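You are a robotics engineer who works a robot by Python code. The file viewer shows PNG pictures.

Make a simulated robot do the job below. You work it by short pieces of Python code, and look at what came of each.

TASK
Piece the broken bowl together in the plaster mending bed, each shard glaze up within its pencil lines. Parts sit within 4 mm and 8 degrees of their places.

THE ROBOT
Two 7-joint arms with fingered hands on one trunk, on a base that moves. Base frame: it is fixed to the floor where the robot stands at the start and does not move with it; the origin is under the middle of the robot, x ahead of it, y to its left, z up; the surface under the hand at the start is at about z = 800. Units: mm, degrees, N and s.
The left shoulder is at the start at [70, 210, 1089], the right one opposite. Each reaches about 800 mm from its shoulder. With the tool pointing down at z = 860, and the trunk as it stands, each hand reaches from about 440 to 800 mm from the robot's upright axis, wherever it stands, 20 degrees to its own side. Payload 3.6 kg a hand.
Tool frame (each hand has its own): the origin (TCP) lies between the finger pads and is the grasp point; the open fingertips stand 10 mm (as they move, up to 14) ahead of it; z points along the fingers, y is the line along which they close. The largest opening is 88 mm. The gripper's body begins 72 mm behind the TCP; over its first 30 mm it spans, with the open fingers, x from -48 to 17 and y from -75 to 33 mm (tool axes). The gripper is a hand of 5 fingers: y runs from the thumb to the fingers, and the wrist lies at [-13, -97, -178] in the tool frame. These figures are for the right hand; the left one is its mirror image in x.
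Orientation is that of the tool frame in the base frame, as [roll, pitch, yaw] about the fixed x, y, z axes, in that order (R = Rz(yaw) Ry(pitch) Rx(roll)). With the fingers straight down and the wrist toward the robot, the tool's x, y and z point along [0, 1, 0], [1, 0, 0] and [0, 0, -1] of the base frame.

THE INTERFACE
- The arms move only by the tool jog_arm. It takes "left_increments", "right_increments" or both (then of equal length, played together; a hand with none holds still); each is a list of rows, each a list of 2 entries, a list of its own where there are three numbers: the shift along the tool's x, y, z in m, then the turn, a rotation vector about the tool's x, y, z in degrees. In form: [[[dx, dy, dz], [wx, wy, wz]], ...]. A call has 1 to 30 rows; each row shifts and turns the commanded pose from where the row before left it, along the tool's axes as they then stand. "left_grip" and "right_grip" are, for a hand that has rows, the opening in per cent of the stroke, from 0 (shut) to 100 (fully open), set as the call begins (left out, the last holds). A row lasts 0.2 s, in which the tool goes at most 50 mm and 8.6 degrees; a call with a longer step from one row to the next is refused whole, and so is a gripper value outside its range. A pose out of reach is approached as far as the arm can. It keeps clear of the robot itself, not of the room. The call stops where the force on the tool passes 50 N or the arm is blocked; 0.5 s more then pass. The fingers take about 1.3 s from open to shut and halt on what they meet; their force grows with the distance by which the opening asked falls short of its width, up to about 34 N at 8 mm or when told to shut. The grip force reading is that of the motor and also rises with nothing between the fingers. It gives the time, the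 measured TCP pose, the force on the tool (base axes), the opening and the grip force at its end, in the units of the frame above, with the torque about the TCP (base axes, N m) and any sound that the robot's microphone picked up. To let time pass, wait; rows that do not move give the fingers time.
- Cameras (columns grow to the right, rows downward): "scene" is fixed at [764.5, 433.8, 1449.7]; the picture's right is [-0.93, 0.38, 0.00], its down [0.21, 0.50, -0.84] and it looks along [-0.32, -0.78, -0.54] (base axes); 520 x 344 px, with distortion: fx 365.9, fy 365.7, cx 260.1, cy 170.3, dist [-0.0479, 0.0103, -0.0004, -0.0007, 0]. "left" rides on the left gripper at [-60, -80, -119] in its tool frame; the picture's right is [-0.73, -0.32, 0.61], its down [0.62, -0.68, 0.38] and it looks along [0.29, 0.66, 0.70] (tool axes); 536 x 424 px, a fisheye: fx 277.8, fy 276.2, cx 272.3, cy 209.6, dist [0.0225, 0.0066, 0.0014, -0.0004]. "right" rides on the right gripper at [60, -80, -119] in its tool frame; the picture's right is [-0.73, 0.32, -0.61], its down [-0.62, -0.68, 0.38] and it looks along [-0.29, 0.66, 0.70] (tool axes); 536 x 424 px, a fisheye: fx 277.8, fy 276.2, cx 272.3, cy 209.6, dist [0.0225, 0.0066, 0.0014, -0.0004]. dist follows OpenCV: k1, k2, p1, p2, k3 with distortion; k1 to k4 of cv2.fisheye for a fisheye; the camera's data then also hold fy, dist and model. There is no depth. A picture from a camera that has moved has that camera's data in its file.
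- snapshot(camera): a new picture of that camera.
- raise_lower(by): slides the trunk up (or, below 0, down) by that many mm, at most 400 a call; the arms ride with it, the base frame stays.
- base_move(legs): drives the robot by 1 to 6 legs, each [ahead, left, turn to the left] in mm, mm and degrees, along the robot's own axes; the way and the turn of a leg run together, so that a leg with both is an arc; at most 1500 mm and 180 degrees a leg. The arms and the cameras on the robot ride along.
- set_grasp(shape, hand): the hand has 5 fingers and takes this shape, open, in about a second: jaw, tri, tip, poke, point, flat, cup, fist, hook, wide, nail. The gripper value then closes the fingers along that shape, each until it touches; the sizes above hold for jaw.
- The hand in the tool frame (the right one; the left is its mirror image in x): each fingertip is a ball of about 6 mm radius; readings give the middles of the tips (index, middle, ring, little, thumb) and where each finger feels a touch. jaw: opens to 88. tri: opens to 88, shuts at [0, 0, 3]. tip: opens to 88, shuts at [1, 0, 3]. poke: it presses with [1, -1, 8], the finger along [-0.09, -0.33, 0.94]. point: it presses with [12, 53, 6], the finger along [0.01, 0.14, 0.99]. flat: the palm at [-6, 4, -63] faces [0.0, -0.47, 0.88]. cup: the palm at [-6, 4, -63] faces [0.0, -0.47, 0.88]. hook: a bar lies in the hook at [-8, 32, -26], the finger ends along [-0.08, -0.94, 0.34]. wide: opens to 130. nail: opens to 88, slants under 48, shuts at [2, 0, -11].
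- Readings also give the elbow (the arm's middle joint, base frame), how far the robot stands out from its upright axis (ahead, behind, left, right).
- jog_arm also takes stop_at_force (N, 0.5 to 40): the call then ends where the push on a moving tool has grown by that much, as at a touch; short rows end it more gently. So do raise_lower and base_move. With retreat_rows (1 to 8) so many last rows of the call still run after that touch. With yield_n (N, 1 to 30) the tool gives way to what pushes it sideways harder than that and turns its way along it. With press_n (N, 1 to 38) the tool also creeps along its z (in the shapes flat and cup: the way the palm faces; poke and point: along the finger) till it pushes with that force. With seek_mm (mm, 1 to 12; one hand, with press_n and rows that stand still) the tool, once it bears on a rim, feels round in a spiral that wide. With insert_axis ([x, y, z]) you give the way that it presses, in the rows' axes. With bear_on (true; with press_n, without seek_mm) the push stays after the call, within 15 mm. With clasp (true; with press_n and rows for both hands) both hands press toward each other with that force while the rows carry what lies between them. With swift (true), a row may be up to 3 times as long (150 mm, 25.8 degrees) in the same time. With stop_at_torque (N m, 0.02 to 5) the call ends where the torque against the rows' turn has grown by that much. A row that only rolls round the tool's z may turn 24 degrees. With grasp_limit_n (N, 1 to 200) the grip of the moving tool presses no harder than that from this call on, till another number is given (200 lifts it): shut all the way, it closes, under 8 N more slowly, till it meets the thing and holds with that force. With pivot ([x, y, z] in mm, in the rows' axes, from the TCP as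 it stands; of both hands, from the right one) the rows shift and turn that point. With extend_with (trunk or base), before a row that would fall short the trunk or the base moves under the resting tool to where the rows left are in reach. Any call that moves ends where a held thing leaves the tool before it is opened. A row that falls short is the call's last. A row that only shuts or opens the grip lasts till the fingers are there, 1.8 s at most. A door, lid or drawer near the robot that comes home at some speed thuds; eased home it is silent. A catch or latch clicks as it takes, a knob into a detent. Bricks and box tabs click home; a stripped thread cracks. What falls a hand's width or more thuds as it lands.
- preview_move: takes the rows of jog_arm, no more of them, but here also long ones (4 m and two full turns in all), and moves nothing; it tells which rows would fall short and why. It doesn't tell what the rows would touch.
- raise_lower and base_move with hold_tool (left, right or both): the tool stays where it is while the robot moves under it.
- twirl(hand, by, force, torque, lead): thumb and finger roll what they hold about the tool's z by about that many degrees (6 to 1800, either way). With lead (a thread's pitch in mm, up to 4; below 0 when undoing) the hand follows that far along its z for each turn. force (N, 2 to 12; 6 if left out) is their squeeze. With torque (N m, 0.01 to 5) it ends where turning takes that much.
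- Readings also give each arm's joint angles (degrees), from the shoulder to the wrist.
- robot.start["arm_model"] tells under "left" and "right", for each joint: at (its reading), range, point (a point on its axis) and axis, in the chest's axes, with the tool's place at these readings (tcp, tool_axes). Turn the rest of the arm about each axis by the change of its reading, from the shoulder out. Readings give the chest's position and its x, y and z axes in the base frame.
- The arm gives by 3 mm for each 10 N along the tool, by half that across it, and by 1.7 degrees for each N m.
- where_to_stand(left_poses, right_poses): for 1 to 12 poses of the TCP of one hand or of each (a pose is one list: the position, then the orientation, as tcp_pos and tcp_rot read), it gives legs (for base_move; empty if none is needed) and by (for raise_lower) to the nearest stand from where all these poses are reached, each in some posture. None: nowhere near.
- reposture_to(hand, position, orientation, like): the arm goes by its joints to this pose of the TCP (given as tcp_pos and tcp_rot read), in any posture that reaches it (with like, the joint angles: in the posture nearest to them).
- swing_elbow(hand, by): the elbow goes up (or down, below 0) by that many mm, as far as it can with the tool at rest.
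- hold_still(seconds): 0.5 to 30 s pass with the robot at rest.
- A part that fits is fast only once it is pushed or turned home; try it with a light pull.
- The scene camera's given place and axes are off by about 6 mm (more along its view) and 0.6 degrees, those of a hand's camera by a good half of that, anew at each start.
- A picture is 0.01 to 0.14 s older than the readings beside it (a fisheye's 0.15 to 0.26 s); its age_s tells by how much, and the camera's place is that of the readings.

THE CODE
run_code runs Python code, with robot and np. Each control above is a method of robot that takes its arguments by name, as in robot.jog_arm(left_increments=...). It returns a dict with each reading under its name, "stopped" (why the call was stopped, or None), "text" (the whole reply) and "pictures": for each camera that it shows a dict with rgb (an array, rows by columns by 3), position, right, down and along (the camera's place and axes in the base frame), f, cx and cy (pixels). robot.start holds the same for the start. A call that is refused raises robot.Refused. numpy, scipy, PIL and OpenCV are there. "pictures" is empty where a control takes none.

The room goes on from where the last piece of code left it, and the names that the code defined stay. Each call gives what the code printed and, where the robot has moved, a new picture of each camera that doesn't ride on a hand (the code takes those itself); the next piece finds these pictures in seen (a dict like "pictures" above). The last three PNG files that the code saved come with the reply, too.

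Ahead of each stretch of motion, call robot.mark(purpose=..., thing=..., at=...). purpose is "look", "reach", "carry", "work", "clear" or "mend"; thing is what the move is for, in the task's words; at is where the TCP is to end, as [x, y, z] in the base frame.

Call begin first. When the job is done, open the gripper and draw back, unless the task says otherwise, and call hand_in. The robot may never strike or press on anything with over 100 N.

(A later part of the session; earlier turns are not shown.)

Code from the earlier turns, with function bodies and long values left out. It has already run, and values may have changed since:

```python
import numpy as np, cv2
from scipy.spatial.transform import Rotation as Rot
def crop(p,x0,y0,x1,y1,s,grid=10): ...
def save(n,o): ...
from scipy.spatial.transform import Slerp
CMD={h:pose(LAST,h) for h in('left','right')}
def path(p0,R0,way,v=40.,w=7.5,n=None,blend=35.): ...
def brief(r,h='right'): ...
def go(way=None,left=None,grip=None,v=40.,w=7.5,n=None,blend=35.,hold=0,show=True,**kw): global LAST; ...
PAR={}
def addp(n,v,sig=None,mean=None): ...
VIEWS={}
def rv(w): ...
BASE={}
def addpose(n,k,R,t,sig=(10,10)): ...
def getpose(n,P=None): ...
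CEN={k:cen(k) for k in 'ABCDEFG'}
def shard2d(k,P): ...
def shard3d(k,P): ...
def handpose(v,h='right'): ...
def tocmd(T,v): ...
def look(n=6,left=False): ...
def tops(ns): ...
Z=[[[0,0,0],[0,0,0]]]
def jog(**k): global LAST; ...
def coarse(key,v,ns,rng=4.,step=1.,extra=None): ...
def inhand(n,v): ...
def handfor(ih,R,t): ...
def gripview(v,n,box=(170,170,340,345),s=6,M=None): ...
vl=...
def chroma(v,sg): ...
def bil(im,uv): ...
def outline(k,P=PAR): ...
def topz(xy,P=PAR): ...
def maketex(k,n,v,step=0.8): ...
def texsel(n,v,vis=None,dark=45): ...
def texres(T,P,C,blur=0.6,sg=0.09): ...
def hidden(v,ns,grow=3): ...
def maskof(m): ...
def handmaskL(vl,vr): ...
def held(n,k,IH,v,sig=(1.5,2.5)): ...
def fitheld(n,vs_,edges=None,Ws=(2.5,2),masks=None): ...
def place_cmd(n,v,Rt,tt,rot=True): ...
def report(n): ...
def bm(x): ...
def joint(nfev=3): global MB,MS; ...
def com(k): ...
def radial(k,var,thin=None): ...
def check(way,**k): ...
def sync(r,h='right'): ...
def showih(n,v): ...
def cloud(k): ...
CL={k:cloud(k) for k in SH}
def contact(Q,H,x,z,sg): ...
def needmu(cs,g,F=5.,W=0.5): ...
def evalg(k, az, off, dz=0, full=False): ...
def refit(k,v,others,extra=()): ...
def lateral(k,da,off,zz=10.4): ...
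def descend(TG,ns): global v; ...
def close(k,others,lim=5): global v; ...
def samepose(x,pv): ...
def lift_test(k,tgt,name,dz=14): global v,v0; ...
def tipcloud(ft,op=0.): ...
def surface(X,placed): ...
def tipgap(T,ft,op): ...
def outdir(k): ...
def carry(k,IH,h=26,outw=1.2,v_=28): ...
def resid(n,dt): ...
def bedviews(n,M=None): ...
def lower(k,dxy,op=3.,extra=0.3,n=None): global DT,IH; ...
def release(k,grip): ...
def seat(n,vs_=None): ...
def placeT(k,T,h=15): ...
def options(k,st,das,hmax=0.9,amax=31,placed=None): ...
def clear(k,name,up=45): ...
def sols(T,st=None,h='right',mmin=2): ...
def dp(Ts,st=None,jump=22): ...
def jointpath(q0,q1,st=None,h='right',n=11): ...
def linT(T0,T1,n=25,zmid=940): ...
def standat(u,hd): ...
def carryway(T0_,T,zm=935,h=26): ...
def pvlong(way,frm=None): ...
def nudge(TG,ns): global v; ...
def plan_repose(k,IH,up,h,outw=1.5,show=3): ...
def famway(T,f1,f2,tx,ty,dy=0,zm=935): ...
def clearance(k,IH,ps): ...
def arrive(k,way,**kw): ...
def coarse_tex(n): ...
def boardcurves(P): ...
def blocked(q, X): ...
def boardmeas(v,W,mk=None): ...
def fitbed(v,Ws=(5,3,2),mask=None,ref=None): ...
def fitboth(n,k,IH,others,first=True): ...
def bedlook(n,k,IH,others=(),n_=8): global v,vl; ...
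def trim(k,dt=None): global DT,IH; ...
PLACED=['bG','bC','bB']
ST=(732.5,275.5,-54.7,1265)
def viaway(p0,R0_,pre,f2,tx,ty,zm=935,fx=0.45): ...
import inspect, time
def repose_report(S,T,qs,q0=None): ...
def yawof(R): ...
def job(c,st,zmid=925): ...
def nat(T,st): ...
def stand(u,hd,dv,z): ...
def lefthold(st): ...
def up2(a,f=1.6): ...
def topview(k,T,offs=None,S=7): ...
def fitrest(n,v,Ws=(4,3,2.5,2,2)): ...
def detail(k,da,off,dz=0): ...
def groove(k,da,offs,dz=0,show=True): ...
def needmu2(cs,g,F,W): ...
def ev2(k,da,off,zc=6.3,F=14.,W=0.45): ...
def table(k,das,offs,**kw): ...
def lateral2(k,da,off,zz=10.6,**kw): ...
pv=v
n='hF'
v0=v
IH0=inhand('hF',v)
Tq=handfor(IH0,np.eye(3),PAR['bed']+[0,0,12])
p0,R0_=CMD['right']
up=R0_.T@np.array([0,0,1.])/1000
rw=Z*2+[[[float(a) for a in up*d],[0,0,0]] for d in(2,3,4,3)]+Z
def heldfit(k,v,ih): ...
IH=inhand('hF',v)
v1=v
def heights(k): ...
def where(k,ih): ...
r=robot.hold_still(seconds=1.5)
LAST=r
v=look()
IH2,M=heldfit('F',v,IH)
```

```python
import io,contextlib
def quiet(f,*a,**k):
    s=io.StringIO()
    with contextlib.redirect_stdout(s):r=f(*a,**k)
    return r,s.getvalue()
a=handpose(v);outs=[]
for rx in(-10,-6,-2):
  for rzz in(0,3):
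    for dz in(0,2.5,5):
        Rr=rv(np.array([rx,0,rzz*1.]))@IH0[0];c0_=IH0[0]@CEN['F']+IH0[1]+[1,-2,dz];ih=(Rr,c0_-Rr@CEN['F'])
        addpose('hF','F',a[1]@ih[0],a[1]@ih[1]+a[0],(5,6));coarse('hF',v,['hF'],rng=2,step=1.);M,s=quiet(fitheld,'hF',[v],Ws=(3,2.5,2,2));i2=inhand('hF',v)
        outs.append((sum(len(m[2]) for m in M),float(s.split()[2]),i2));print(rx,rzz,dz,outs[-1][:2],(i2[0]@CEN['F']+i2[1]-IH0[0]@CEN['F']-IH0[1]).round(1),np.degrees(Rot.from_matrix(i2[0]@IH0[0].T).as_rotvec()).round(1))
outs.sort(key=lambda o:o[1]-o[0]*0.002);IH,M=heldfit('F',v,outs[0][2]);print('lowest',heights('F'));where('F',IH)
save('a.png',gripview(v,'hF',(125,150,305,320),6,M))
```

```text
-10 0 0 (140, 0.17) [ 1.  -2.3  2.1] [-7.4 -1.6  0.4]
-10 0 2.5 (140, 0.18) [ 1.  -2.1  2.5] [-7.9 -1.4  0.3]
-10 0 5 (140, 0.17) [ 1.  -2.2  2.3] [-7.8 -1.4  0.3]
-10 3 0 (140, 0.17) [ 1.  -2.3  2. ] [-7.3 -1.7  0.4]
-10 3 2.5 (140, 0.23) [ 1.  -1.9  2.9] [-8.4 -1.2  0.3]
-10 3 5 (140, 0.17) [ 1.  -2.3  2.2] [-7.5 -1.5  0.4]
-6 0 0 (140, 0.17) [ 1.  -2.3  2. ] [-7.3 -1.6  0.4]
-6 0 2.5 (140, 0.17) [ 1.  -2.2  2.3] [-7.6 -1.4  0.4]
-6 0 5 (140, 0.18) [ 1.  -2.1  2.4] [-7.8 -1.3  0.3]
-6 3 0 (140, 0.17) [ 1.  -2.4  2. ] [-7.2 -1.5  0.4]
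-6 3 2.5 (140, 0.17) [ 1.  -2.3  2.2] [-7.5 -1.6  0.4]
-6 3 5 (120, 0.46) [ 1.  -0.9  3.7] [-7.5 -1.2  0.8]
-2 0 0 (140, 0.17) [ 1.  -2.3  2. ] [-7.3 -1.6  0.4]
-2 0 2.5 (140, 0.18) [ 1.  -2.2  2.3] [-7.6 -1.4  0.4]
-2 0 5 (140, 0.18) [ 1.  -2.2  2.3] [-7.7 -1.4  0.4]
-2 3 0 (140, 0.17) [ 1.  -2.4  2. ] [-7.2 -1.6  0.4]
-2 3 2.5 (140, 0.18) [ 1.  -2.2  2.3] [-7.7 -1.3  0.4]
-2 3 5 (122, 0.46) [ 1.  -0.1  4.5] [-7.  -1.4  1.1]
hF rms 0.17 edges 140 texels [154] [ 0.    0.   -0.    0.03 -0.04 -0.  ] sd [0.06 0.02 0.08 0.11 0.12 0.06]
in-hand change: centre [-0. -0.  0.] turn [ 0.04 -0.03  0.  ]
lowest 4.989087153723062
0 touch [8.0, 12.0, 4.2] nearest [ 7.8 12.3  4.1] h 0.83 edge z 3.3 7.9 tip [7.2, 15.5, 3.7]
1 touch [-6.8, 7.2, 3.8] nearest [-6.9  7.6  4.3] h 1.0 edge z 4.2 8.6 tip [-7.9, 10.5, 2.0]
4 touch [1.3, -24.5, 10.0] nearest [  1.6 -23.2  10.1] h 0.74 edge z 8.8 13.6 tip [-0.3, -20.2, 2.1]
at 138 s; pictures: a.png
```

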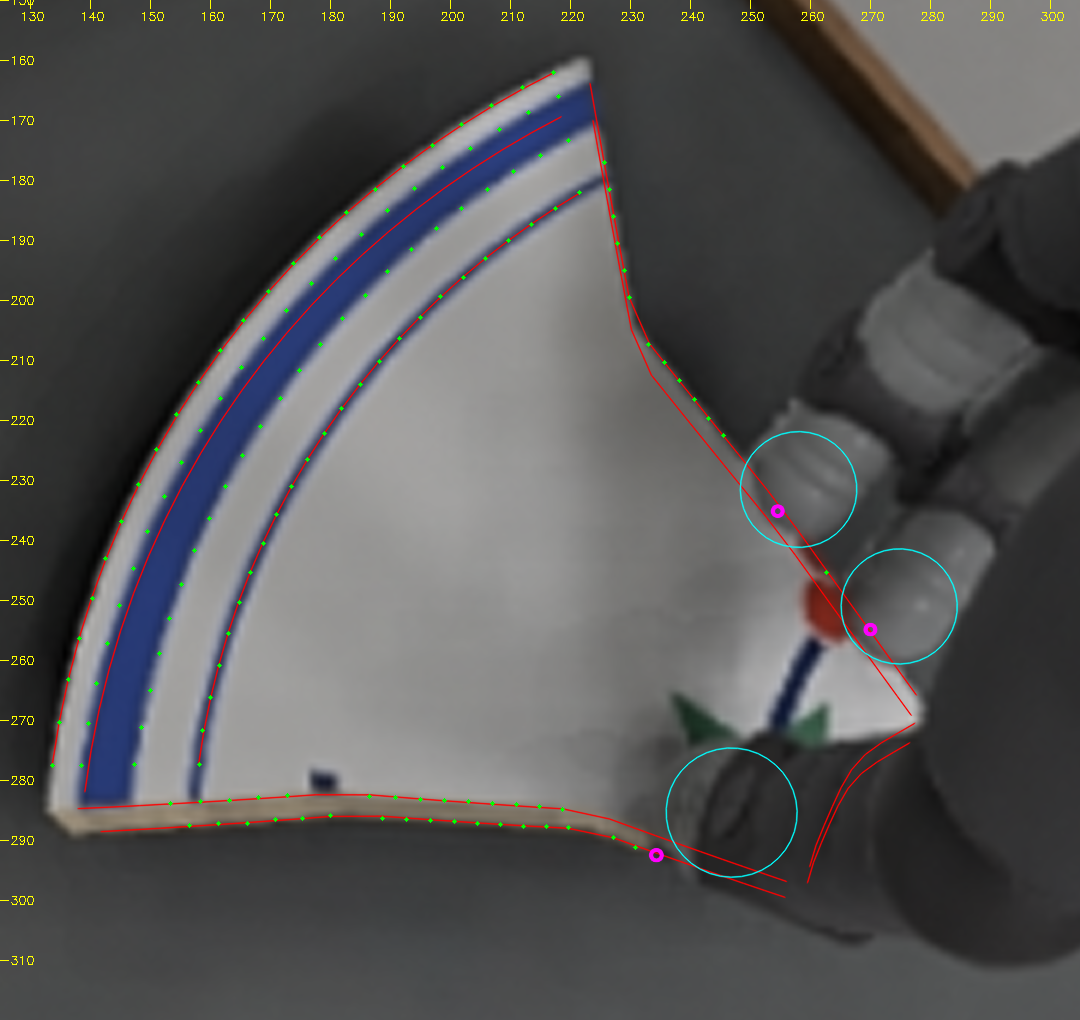

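```python
K='F'
T=handfor(IH,np.eye(3),PAR['bed']+3*outdir(K)+[0,0,28]);Tl=handfor(IH,np.eye(3),PAR['bed']+3*outdir(K)+[0,0,12])
print(T[0],yawof(T[1]),[(z,round(nat(Tl,ST[:3]+(z,)))) for z in(1265,1320,1380)])
way=carryway(CMD['right'],T,zm=925)
ok=check(way+[Tl],v=26,blend=22)
ps=path(*CMD['right'],way,v=26,blend=22);print(len(ps));clearance(K,IH,ps)
```

```text
[ 882.52 -290.    885.14] -126.04286749866789 [(1265, 11), (1320, 18), (1380, 25)]
every row is in reach
25
clearance on the way [15. 35. 53. 62. 65. 69. 72. 75. 79. 82. 86. 89. 91. 92. 93. 94. 53. 54. 38. 33. 41. 42. 37. 23. 16.] left hand 95
at 138 s; pictures: scene
```

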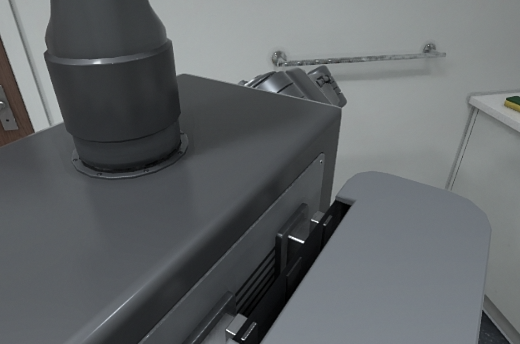

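```python
p0,R0_=CMD['right'];mid=Slerp([0,1],Rot.from_matrix([R0_,T[1]]));f=lambda s,z,a:(np.r_[p0[:2]+s*(T[0]-p0)[:2],z],mid(a).as_matrix())
way=[f(0.05,p0[2]+26,0.08),f(0.48,868,0.55),f(0.78,915,0.88),(T[0]+[-4,-1,24],T[1]),T]
kw=dict(v=22,blend=20,n=29)
ps=path(*CMD['right'],way,**kw);g,cl=clearance(K,IH,ps)
if check(way,**kw) and g>14:
    robot.mark(purpose='carry',thing='flared wall shard',at=[float(a) for a in Tl[0]])
    arrive(K,way,**kw)
```

```text
clearance on the way [12. 26. 34. 36. 37. 38. 38. 39. 40. 41. 42. 43. 44. 47. 52. 58. 63. 69. 75. 39. 42. 28. 26. 29. 34. 40. 34. 22. 16.] left hand 97
every row is in reach
right meas-cmd [ 1.5  3.3 -1.4] [ 0.28 -0.07 -0.08]
t 144.3 stopped None {'right_tcp_pos': [884.0, -286.7, 883.7], 'right_tcp_rot': [-170.9, -32.1, -41.0], 'right_contact_force': [-0.6, 0.7, -0.1], 'right_wrist_torque': [-0.05, 0.03, 0.02], 'right_gripper_width': 18.8, 'right_finger_force': 12.0, 'right_shape': 'tri', 'right_fingertips': [[7.2, 15.5, 3.7], [-7.7, 10.2, 2.2], [-21.7, -4.0, -55.1], [-30.8, -4.8, -59.1], [-0.8, -19.9, 1.7]], 'right_touch': [[7.6, 11.6, 3.5], [-5.5, 7.4, 4.2], None, None, [2.7, -22.8, 9.6]], 'right_joint angles': [63.6, 42.6, -98.5, 102.3, 21.8, -79.3, 162.3], 'right_elbow': [570.4, -184.3, 1152.7], "right joints allow a turn about the tool's z of": [20.0, -130.0], 'chest position': [732.9, 274.5, 1268.5]}
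R51 bed rms 0.12 n 40 [720, 0, 1117] [-0.56 -1.43 -1.02 -0.03 -0.03 -0.06]
L51 bed rms 0.15 n 69 [991, 272, 1117] [-0.54 -0.72 -0.68 -0.04 -0.12 -0.04]
hF rms 0.48 edges 151 texels [146, 135] [ 0.57 -0.29 -0.04  2.44 -0.06  0.88] sd [0.04 0.06 0.08 0.15 0.1  0.1 ]
hF |d| 26.2 up-slope,ccw,normal [16.08  2.73 20.47] roll,pitch,spin [ 2.21  1.69 -0.42]
slip [ 0.51 -0.1   0.39] [ 2.06 -1.49  0.49]
at 144 s; pictures: scene, a.png, b.png, c.png
```

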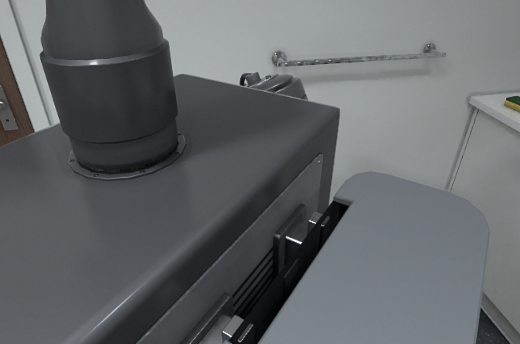

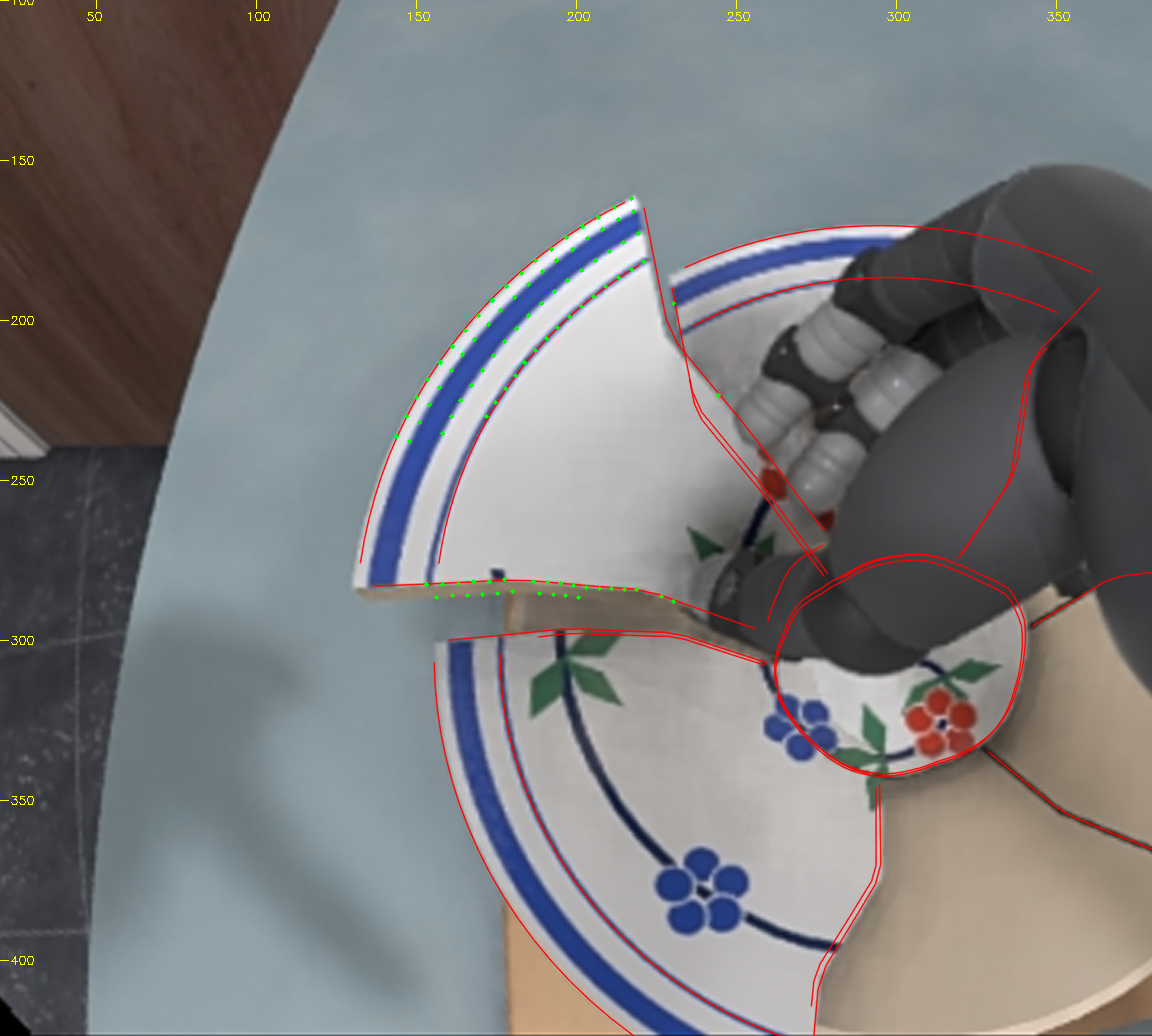

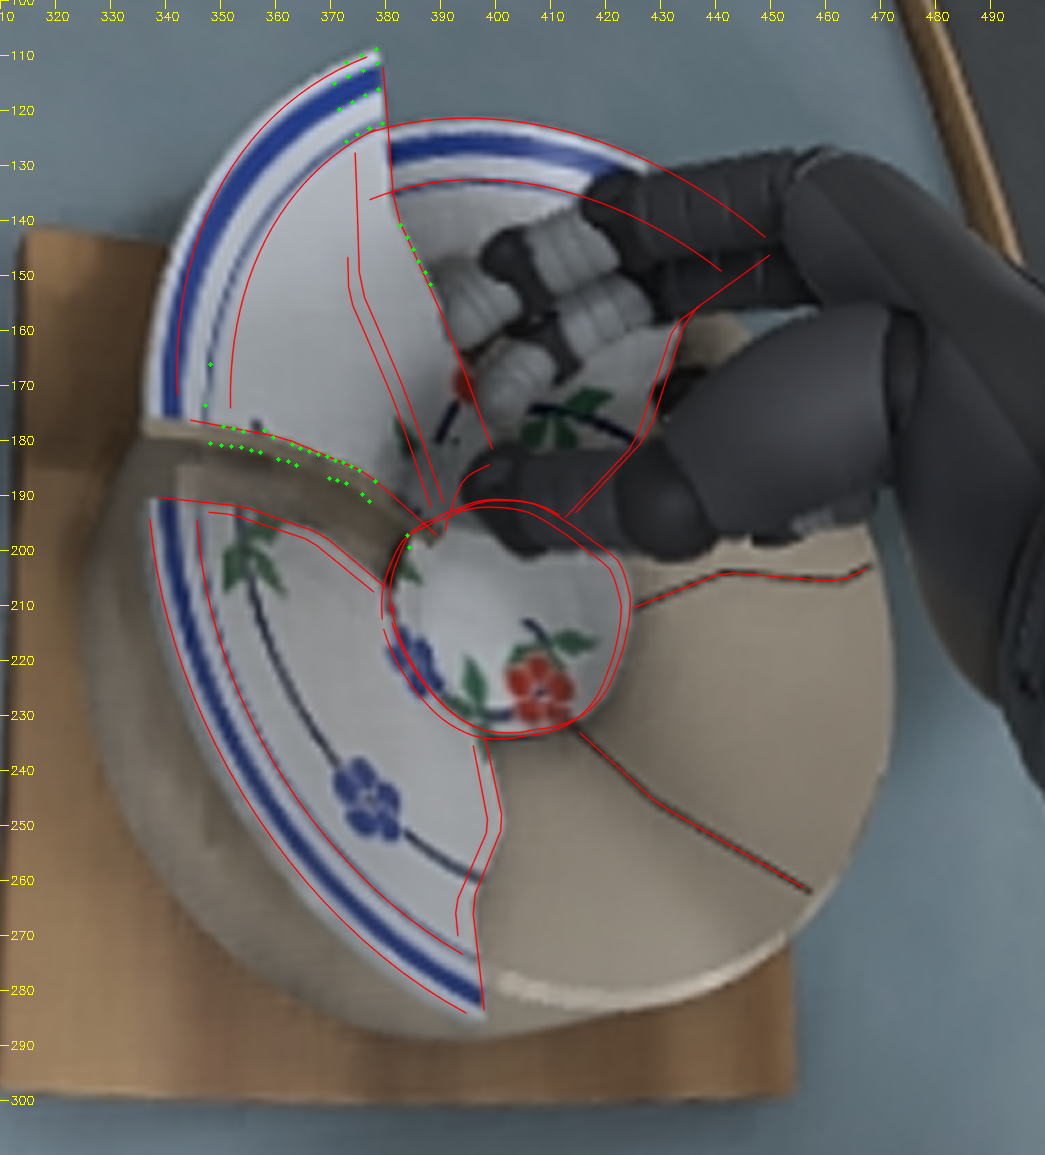

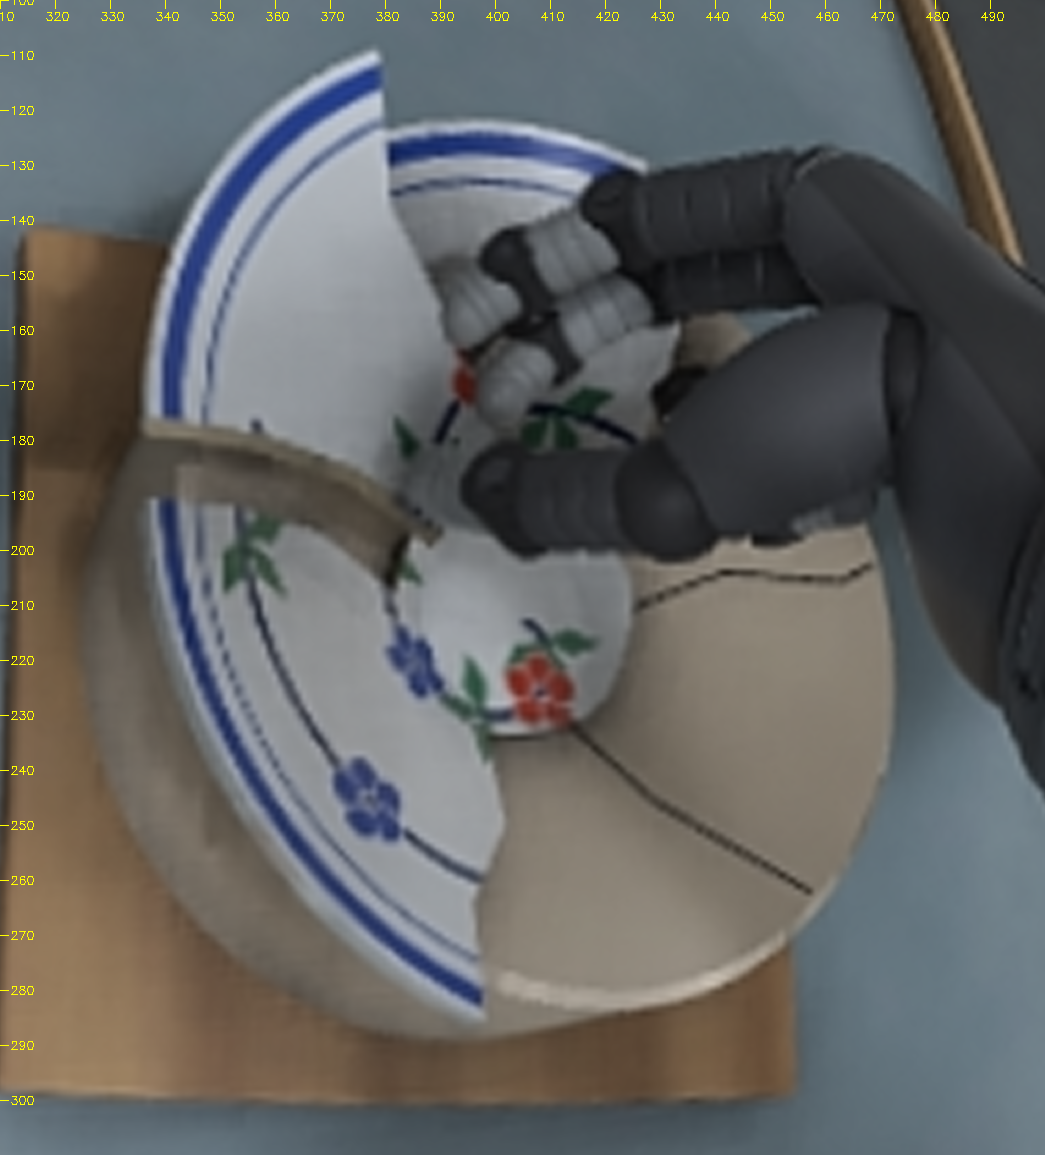

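```python
def multifit(k,ih0,vs_,rots=((0,0,0),(0,3,0),(0,-3,0),(3,0,0),(-3,0,0),(0,0,2),(0,0,-2),(3,3,0),(-3,3,0),(3,-3,0),(-3,-3,0)),show=True):
    n='h'+k;a=handpose(vs_[0]);outs=[]
    for w in rots:
        Rr=rv(np.array(w,float))@ih0[0];ih=(Rr,ih0[1]+0)
        g=np.array([0,0,5.]);ih=(Rr,g+rv(np.array(w,float))@(ih0[1]-g))
        addpose(n,k,a[1]@ih[0],a[1]@ih[1]+a[0],(5,6));coarse(n,vs_[0],[n],rng=2,step=1.);quiet(fitheld,n,vs_[:1],Ws=(3,2.5));M,s=quiet(fitheld,n,vs_,Ws=(2.5,2,2));i2=inhand(n,vs_[0])
        outs.append((sum(len(m[2]) for m in M),float(s.split()[2]),i2,getpose(n)))
        if show:print(w,outs[-1][:2],(i2[0]@CEN[k]+i2[1]-ih0[0]@CEN[k]-ih0[1]).round(1),np.degrees(Rot.from_matrix(i2[0]@ih0[0].T).as_rotvec()).round(1))
    outs.sort(key=lambda o:o[1]-o[0]*0.002);addpose(n,k,*outs[0][3],(3,4));return fitheld(n,vs_)
M=multifit('F',IH,[v,vl]);report('hF');IHn=inhand('hF',v);where('F',IHn);bedviews('hF',M)
```

```text
(0, 0, 0) (267, 0.37) [0.4 0.4 2.1] [-0.6 -5.3  1.1]
(0, 3, 0) (267, 0.37) [0.4 0.4 2. ] [-0.6 -5.4  1.1]
(0, -3, 0) (267, 0.37) [0.4 0.4 2. ] [-0.6 -5.4  1.1]
(3, 0, 0) (268, 0.37) [0.4 0.4 2. ] [-0.5 -5.6  1.1]
(-3, 0, 0) (267, 0.37) [0.4 0.4 2. ] [-0.6 -5.4  1.1]
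(0, 0, 2) (267, 0.37) [0.4 0.4 2. ] [-0.6 -5.4  1.1]
(0, 0, -2) (268, 0.37) [0.4 0.4 2. ] [-0.6 -5.5  1.1]
(3, 3, 0) (268, 0.38) [0.4 0.4 2. ] [-0.5 -5.6  1.1]
(-3, 3, 0) (267, 0.37) [0.4 0.4 2. ] [-0.6 -5.4  1.1]
(3, -3, 0) (268, 0.37) [0.4 0.4 2. ] [-0.6 -5.5  1.1]
(-3, -3, 0) (268, 0.37) [0.4 0.4 2.1] [-0.6 -5.2  1.1]
hF rms 0.37 edges 268 texels [154, 131] [-0.   -0.01 -0.01 -0.02  0.04 -0.02] sd [0.03 0.04 0.05 0.09 0.07 0.06]
hF |d| 24.8 up-slope,ccw,normal [16.01  2.49 18.83] roll,pitch,spin [-0.36  5.86 -0.48]
0 touch [7.6, 11.6, 3.5] nearest [ 7.5 11.7  3.5] h 0.96 edge z 3.3 7.6 tip [7.2, 15.5, 3.7]
1 touch [-5.5, 7.4, 4.2] nearest [-5.6  7.8  3.9] h 0.78 edge z 2.9 7.4 tip [-7.7, 10.2, 2.2]
4 touch [2.7, -22.8, 9.6] nearest [  2.5 -23.3   9.6] h 0.78 edge z 8.4 13.6 tip [-0.8, -19.9, 1.7]
at 144 s; pictures: a.png, b.png, c.png
```

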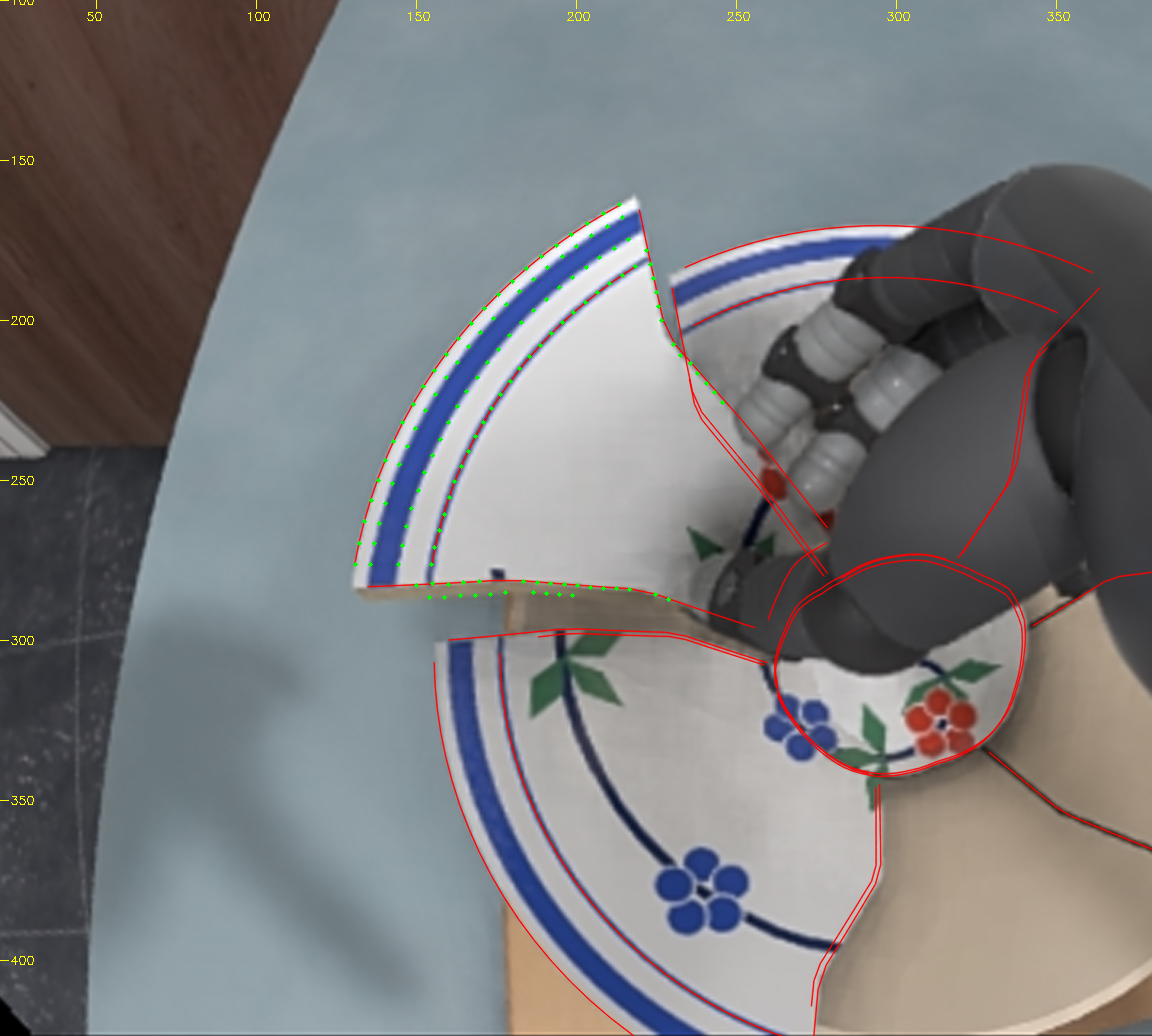

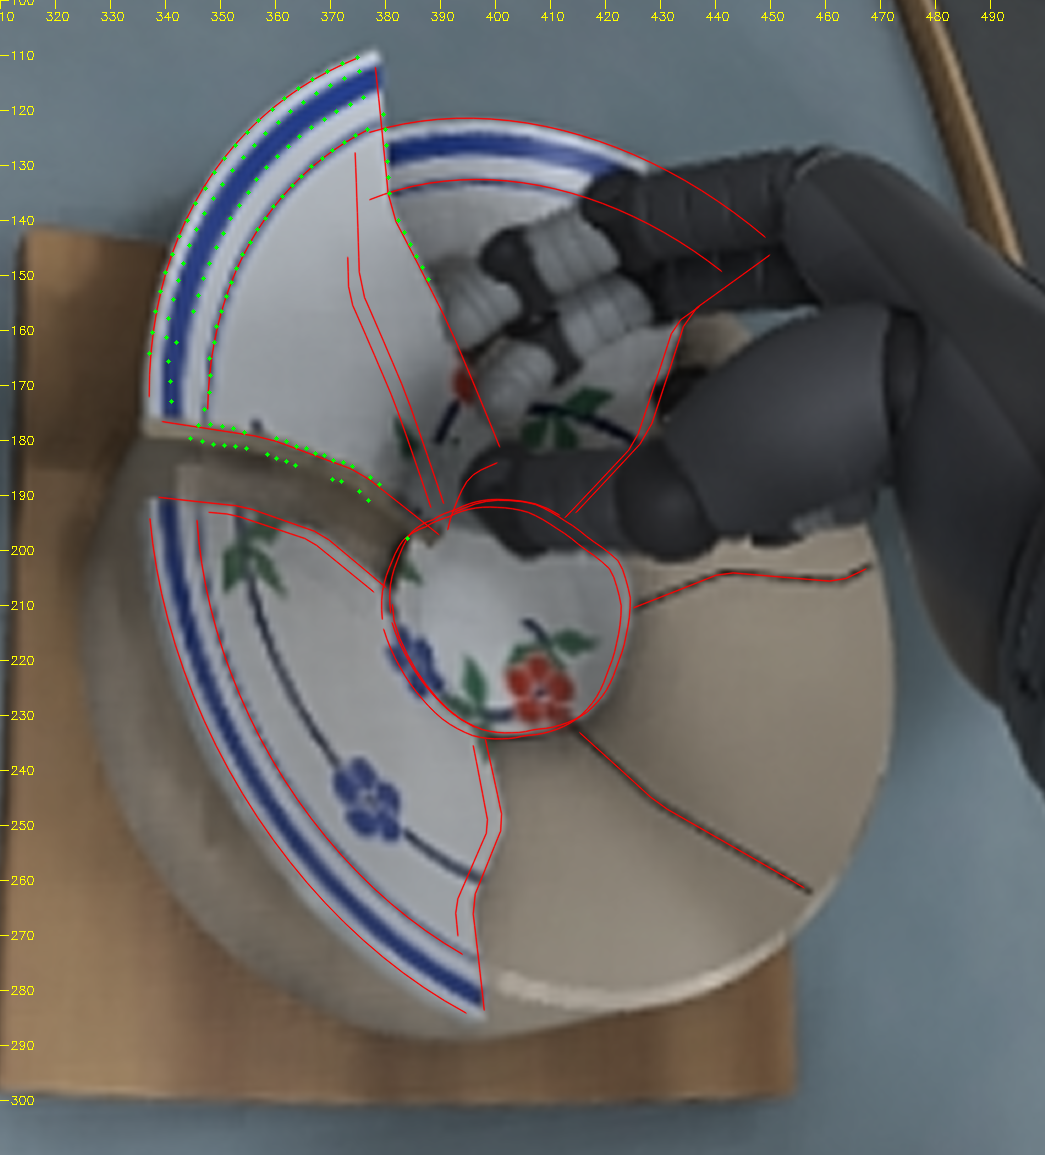

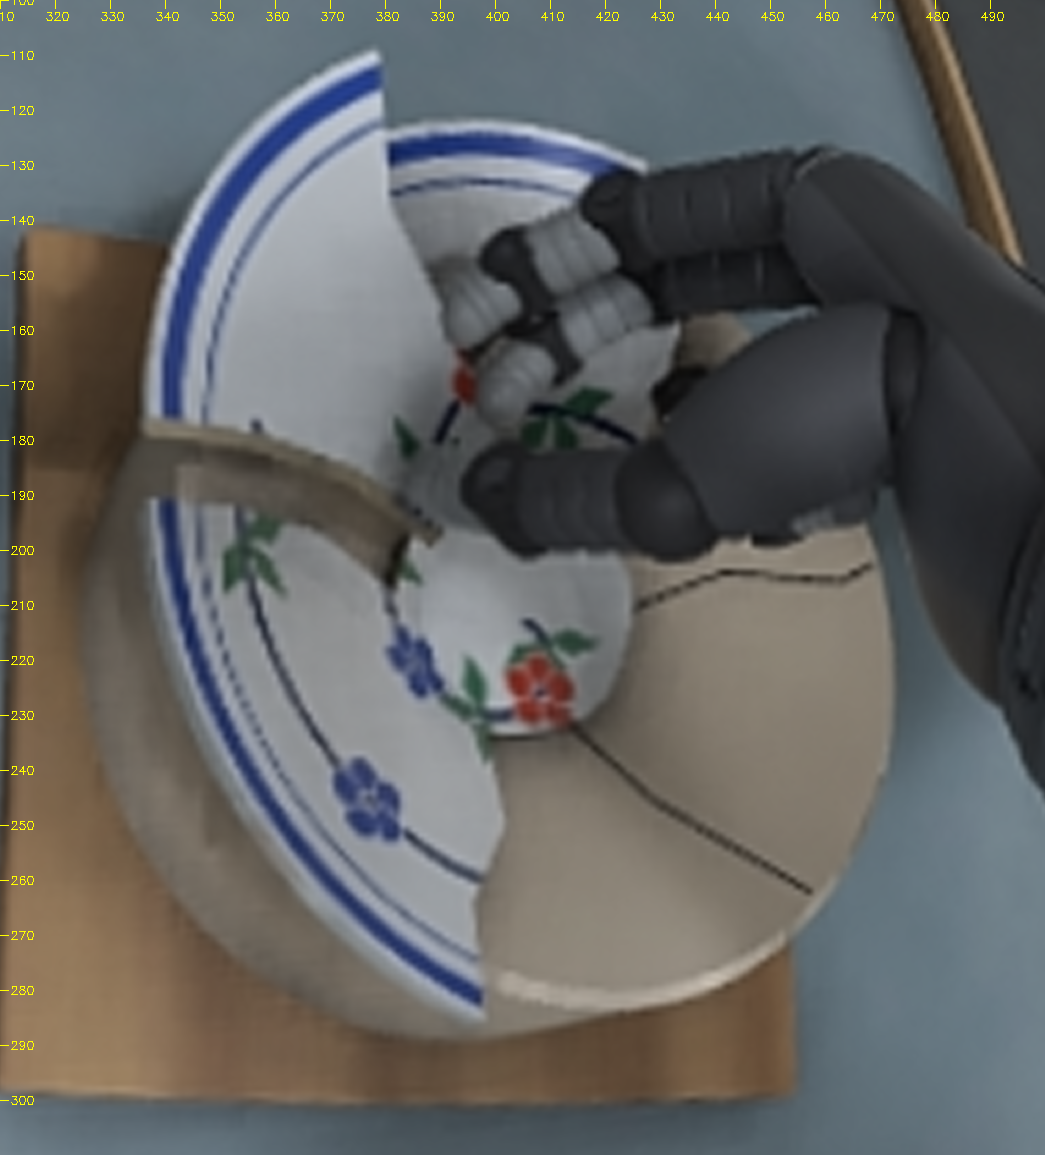

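```python
from scipy.spatial import cKDTree
def target(k,ih,out,pitch,h,lat=0.):
    o=outdir(k);tg=np.array([-o[1],o[0],0]);g=ih[0].T@(np.array([0,0,5.])-ih[1]);Rt=rv(tg*pitch)
    return Rt,PAR['bed']+g-Rt@g+out*o+lat*tg+[0,0,h]
def sidegaps(k,Rt,tt,nb):
    """plan-view clearance of shard k at (Rt,tt) to its placed neighbours (negative: overlap)"""
    cu=shard3d(k,PAR);res={}
    for e,n in nb.items():
        X=np.vstack([cu[e],cu[e+'_b']])@Rt.T+tt;Rn,tn=getpose(n);kn=BASE[n][0];en={'e_cw':'e_ccw','e_ccw':'e_cw'}[e];Y=(shard3d(kn,PAR)[en]@Rn.T+tn)[:,:2];N=(np.c_[shard2d(kn,PAR)[en][1],np.zeros(len(Y))]@Rn.T)[:,:2]
        j=cKDTree(Y).query(X[:,:2])[1];d=((X[:,:2]-Y[j])*N[j]).sum(1);m=(j>0)&(j<len(Y)-1);res[n]=(round(d[m].min(),2),round(np.median(d[m]),2))
    return res
NB={'e_cw':'bC','e_ccw':'bB'}
print('nominal',sidegaps('F',np.eye(3),PAR['bed'],NB))
IH=IHn
for out in(2,3,4):print(out,sidegaps('F',*target('F',IH,out,5.5,10),NB))
Rt,tt=target('F',IH,3,5.5,0);T=handfor(IH,Rt,tt);g=tipgap(T,LAST['right_fingertips'],3.);print('gaps',g)
X=CL['F'][0]@Rt.T+tt;print('shard over bed at h=0',(X[:,2]-surface(X,[])).min())
h=-g.min()+0.3;c=tocmd((T[0]+[0,0,h],T[1]),v);print(h,c[0]-CMD['right'][0],np.degrees(Rot.from_matrix(c[1]@CMD['right'][1].T).as_rotvec()));check([c],v=6)
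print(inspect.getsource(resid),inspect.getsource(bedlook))
```

```text
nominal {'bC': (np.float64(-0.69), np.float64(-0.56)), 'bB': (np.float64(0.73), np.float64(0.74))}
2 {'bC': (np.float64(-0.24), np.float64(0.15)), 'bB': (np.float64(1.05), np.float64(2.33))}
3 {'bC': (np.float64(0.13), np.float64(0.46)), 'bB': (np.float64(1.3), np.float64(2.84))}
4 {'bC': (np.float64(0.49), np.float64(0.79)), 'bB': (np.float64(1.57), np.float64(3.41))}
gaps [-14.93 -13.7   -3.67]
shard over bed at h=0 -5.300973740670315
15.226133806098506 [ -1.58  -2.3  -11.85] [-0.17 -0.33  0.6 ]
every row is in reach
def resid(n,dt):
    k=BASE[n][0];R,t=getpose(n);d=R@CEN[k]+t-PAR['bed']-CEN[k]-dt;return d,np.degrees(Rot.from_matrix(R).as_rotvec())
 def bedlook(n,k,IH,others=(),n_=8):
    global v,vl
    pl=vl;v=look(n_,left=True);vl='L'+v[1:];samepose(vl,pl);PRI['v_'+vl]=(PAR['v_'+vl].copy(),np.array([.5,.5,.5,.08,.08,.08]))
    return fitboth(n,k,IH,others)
at 144 s; pictures: scene
```

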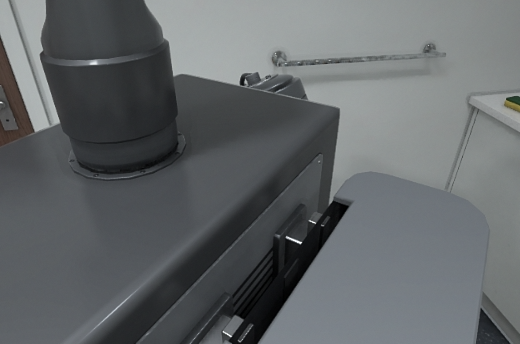

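```python
def lower2(k,out,pitch,lat,nb,op=3.,extra=0.0,n=None,h=None):
    global IH,TGT,HH
    nm='h'+k;IH=inhand(nm,v);Rt,tt=target(k,IH,out,pitch,0,lat);T=handfor(IH,Rt,tt);g=tipgap(T,LAST['right_fingertips'],op)
    HH=h if h is not None else -g.min()+extra;TGT=(Rt,tt+[0,0,HH]);print('gaps',g,'release height',round(HH,1),'planned side gaps',sidegaps(k,*TGT,nb))
    c=tocmd((T[0]+[0,0,HH],T[1]),v)
    if not check([c],v=6,n=n):return
    r=go([c],v=6,n=n,hold=2)
    MB_=bedlook(nm,k,IH,PLACED);M=multifit(k,IH,[v,vl],rots=((0,0,0),(0,-2.5,0)),show=False);state(k,nb);bedviews(nm,M)
def state(k,nb):
    nm='h'+k;R,t=getpose(nm);o=outdir(k);tg=np.array([-o[1],o[0],0]);d=R@CEN[k]+t-TGT[0]@CEN[k]-TGT[1];w=np.degrees(Rot.from_matrix(R@TGT[0].T).as_rotvec())
    X=CL[k][0]@R.T+t
    print('off target out,ccw,up',np.round([d@o,d@tg,d[2]],2),'turn about out,ccw,up',np.round([w@o,w@tg,w[2]],2),'side gaps',sidegaps(k,R,t,nb),'over bed',round((X[:,2]-surface(X,[])).min(),1),'tip gaps',tipgap(handpose(v),LAST['right_fingertips'],3.).round(1),LAST['right_mean force'])
lower2('F',3.5,5.5,0.6,NB)
```

```text
gaps [-14.99 -13.74  -4.13] release height 15.0 planned side gaps {'bC': (np.float64(0.87), np.float64(1.18)), 'bB': (np.float64(0.86), np.float64(2.63))}
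every row is in reach
CMD reset right
right meas-cmd [ 2.7  5.2 10.4] [ 0.45  0.26 -0.67]
t 145.0 stopped stopped in row 2 (right hand): the held thing left the tool; the commanded pose is now the measured one {'right_tcp_pos': [884.4, -287.0, 883.4], 'right_tcp_rot': [-170.9, -32.1, -41.0], 'right_contact_force': [-0.3, 0.0, -1.1], 'right_wrist_torque': [0.01, -0.01, 0.03], 'right_gripper_width': 6.2, 'right_finger_force': 11.7, 'right_shape': 'tri', 'right_fingertips': [[6.5, 3.9, 2.5], [-8.7, 2.4, 1.4], [-21.7, -4.0, -55.1], [-30.8, -4.8, -59.1], [0.3, -2.6, -0.7]], 'right_joint angles': [63.5, 42.5, -98.3, 102.1, 21.7, -79.3, 162.2], 'right_elbow': [573.7, -186.3, 1154.4], "right joints allow a turn about the tool's z of": [20.0, -130.0], 'chest position': [733.0, 274.5, 1268.5], 'stopped in row 2 (right hand)': 'the held thing left the tool; the commanded pose is now the measured one'}
R52 bed rms 0.12 n 39 [725, 0, 1117] [-0.69 -1.13 -2.41 -0.11 -0.03 -0.06]
L52 bed rms 0.16 n 67 [995, 10, 1117] [-0.51 -0.63 -0.56 -0.04 -0.14 -0.06]
hF rms 0.87 edges 97 texels [56, 120] [ 0.08 -0.03 -0.16 -0.74  0.65 -0.31] sd [0.05 0.09 0.1  0.18 0.24 0.12]
Traceback (most recent call last):
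  File "code108", line 14, in <module>
    lower2('F',3.5,5.5,0.6,NB)
    ~~~~~~^^^^^^^^^^^^^^^^^^^^
  File "code108", line 9, in lower2
    MB_=bedlook(nm,k,IH,PLACED);M=multifit(k,IH,[v,vl],rots=((0,0,0),(0,-2.5,0)),show=False);state(k,nb);bedviews(nm,M)
                                                                                             ~~~~~^^^^^^
  File "code108", line 13, in state
    print('off target out,ccw,up',np.round([d@o,d@tg,d[2]],2),'turn about out,ccw,up',np.round([w@o,w@tg,w[2]],2),'side gaps',sidegaps(k,R,t,nb),'over bed',round((X[:,2]-surface(X,[])).min(),1),'tip gaps',tipgap(handpose(v),LAST['right_fingertips'],3.).round(1),LAST['right_mean force'])
                                                                                                                                                                                                                                                                      ~~~~^^^^^^^^^^^^^^^^^^^^
KeyError: 'right_mean force'
at 145 s; pictures: scene
```

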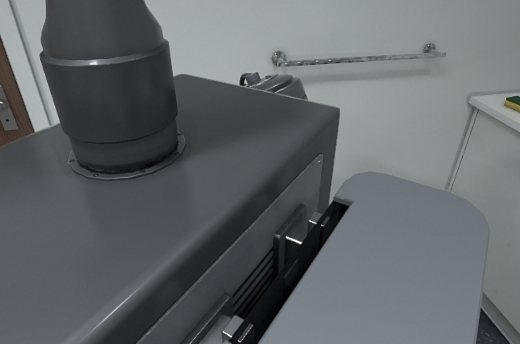

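```python
print([l for l in LAST['text'].split('\n') if 'sound' in l or 'stop' in l])
MB_=bedlook('hF',K,None,PLACED)
save('a.png',crop(VIEWS[v],100,130,400,430,3.6));save('b.png',crop(VIEWS[vl],310,100,490,300,5.4))
```

```text
['stopped in row 2 (right hand): the held thing left the tool; the commanded pose is now the measured one']
R53 bed rms 0.12 n 39 [722, 0, 1117] [-0.68 -1.13 -2.48 -0.1  -0.02 -0.03]
L53 bed rms 0.16 n 67 [994, 10, 1117] [-0.51 -0.63 -0.56 -0.04 -0.14 -0.06]
at 145 s; pictures: a.png, b.png
```

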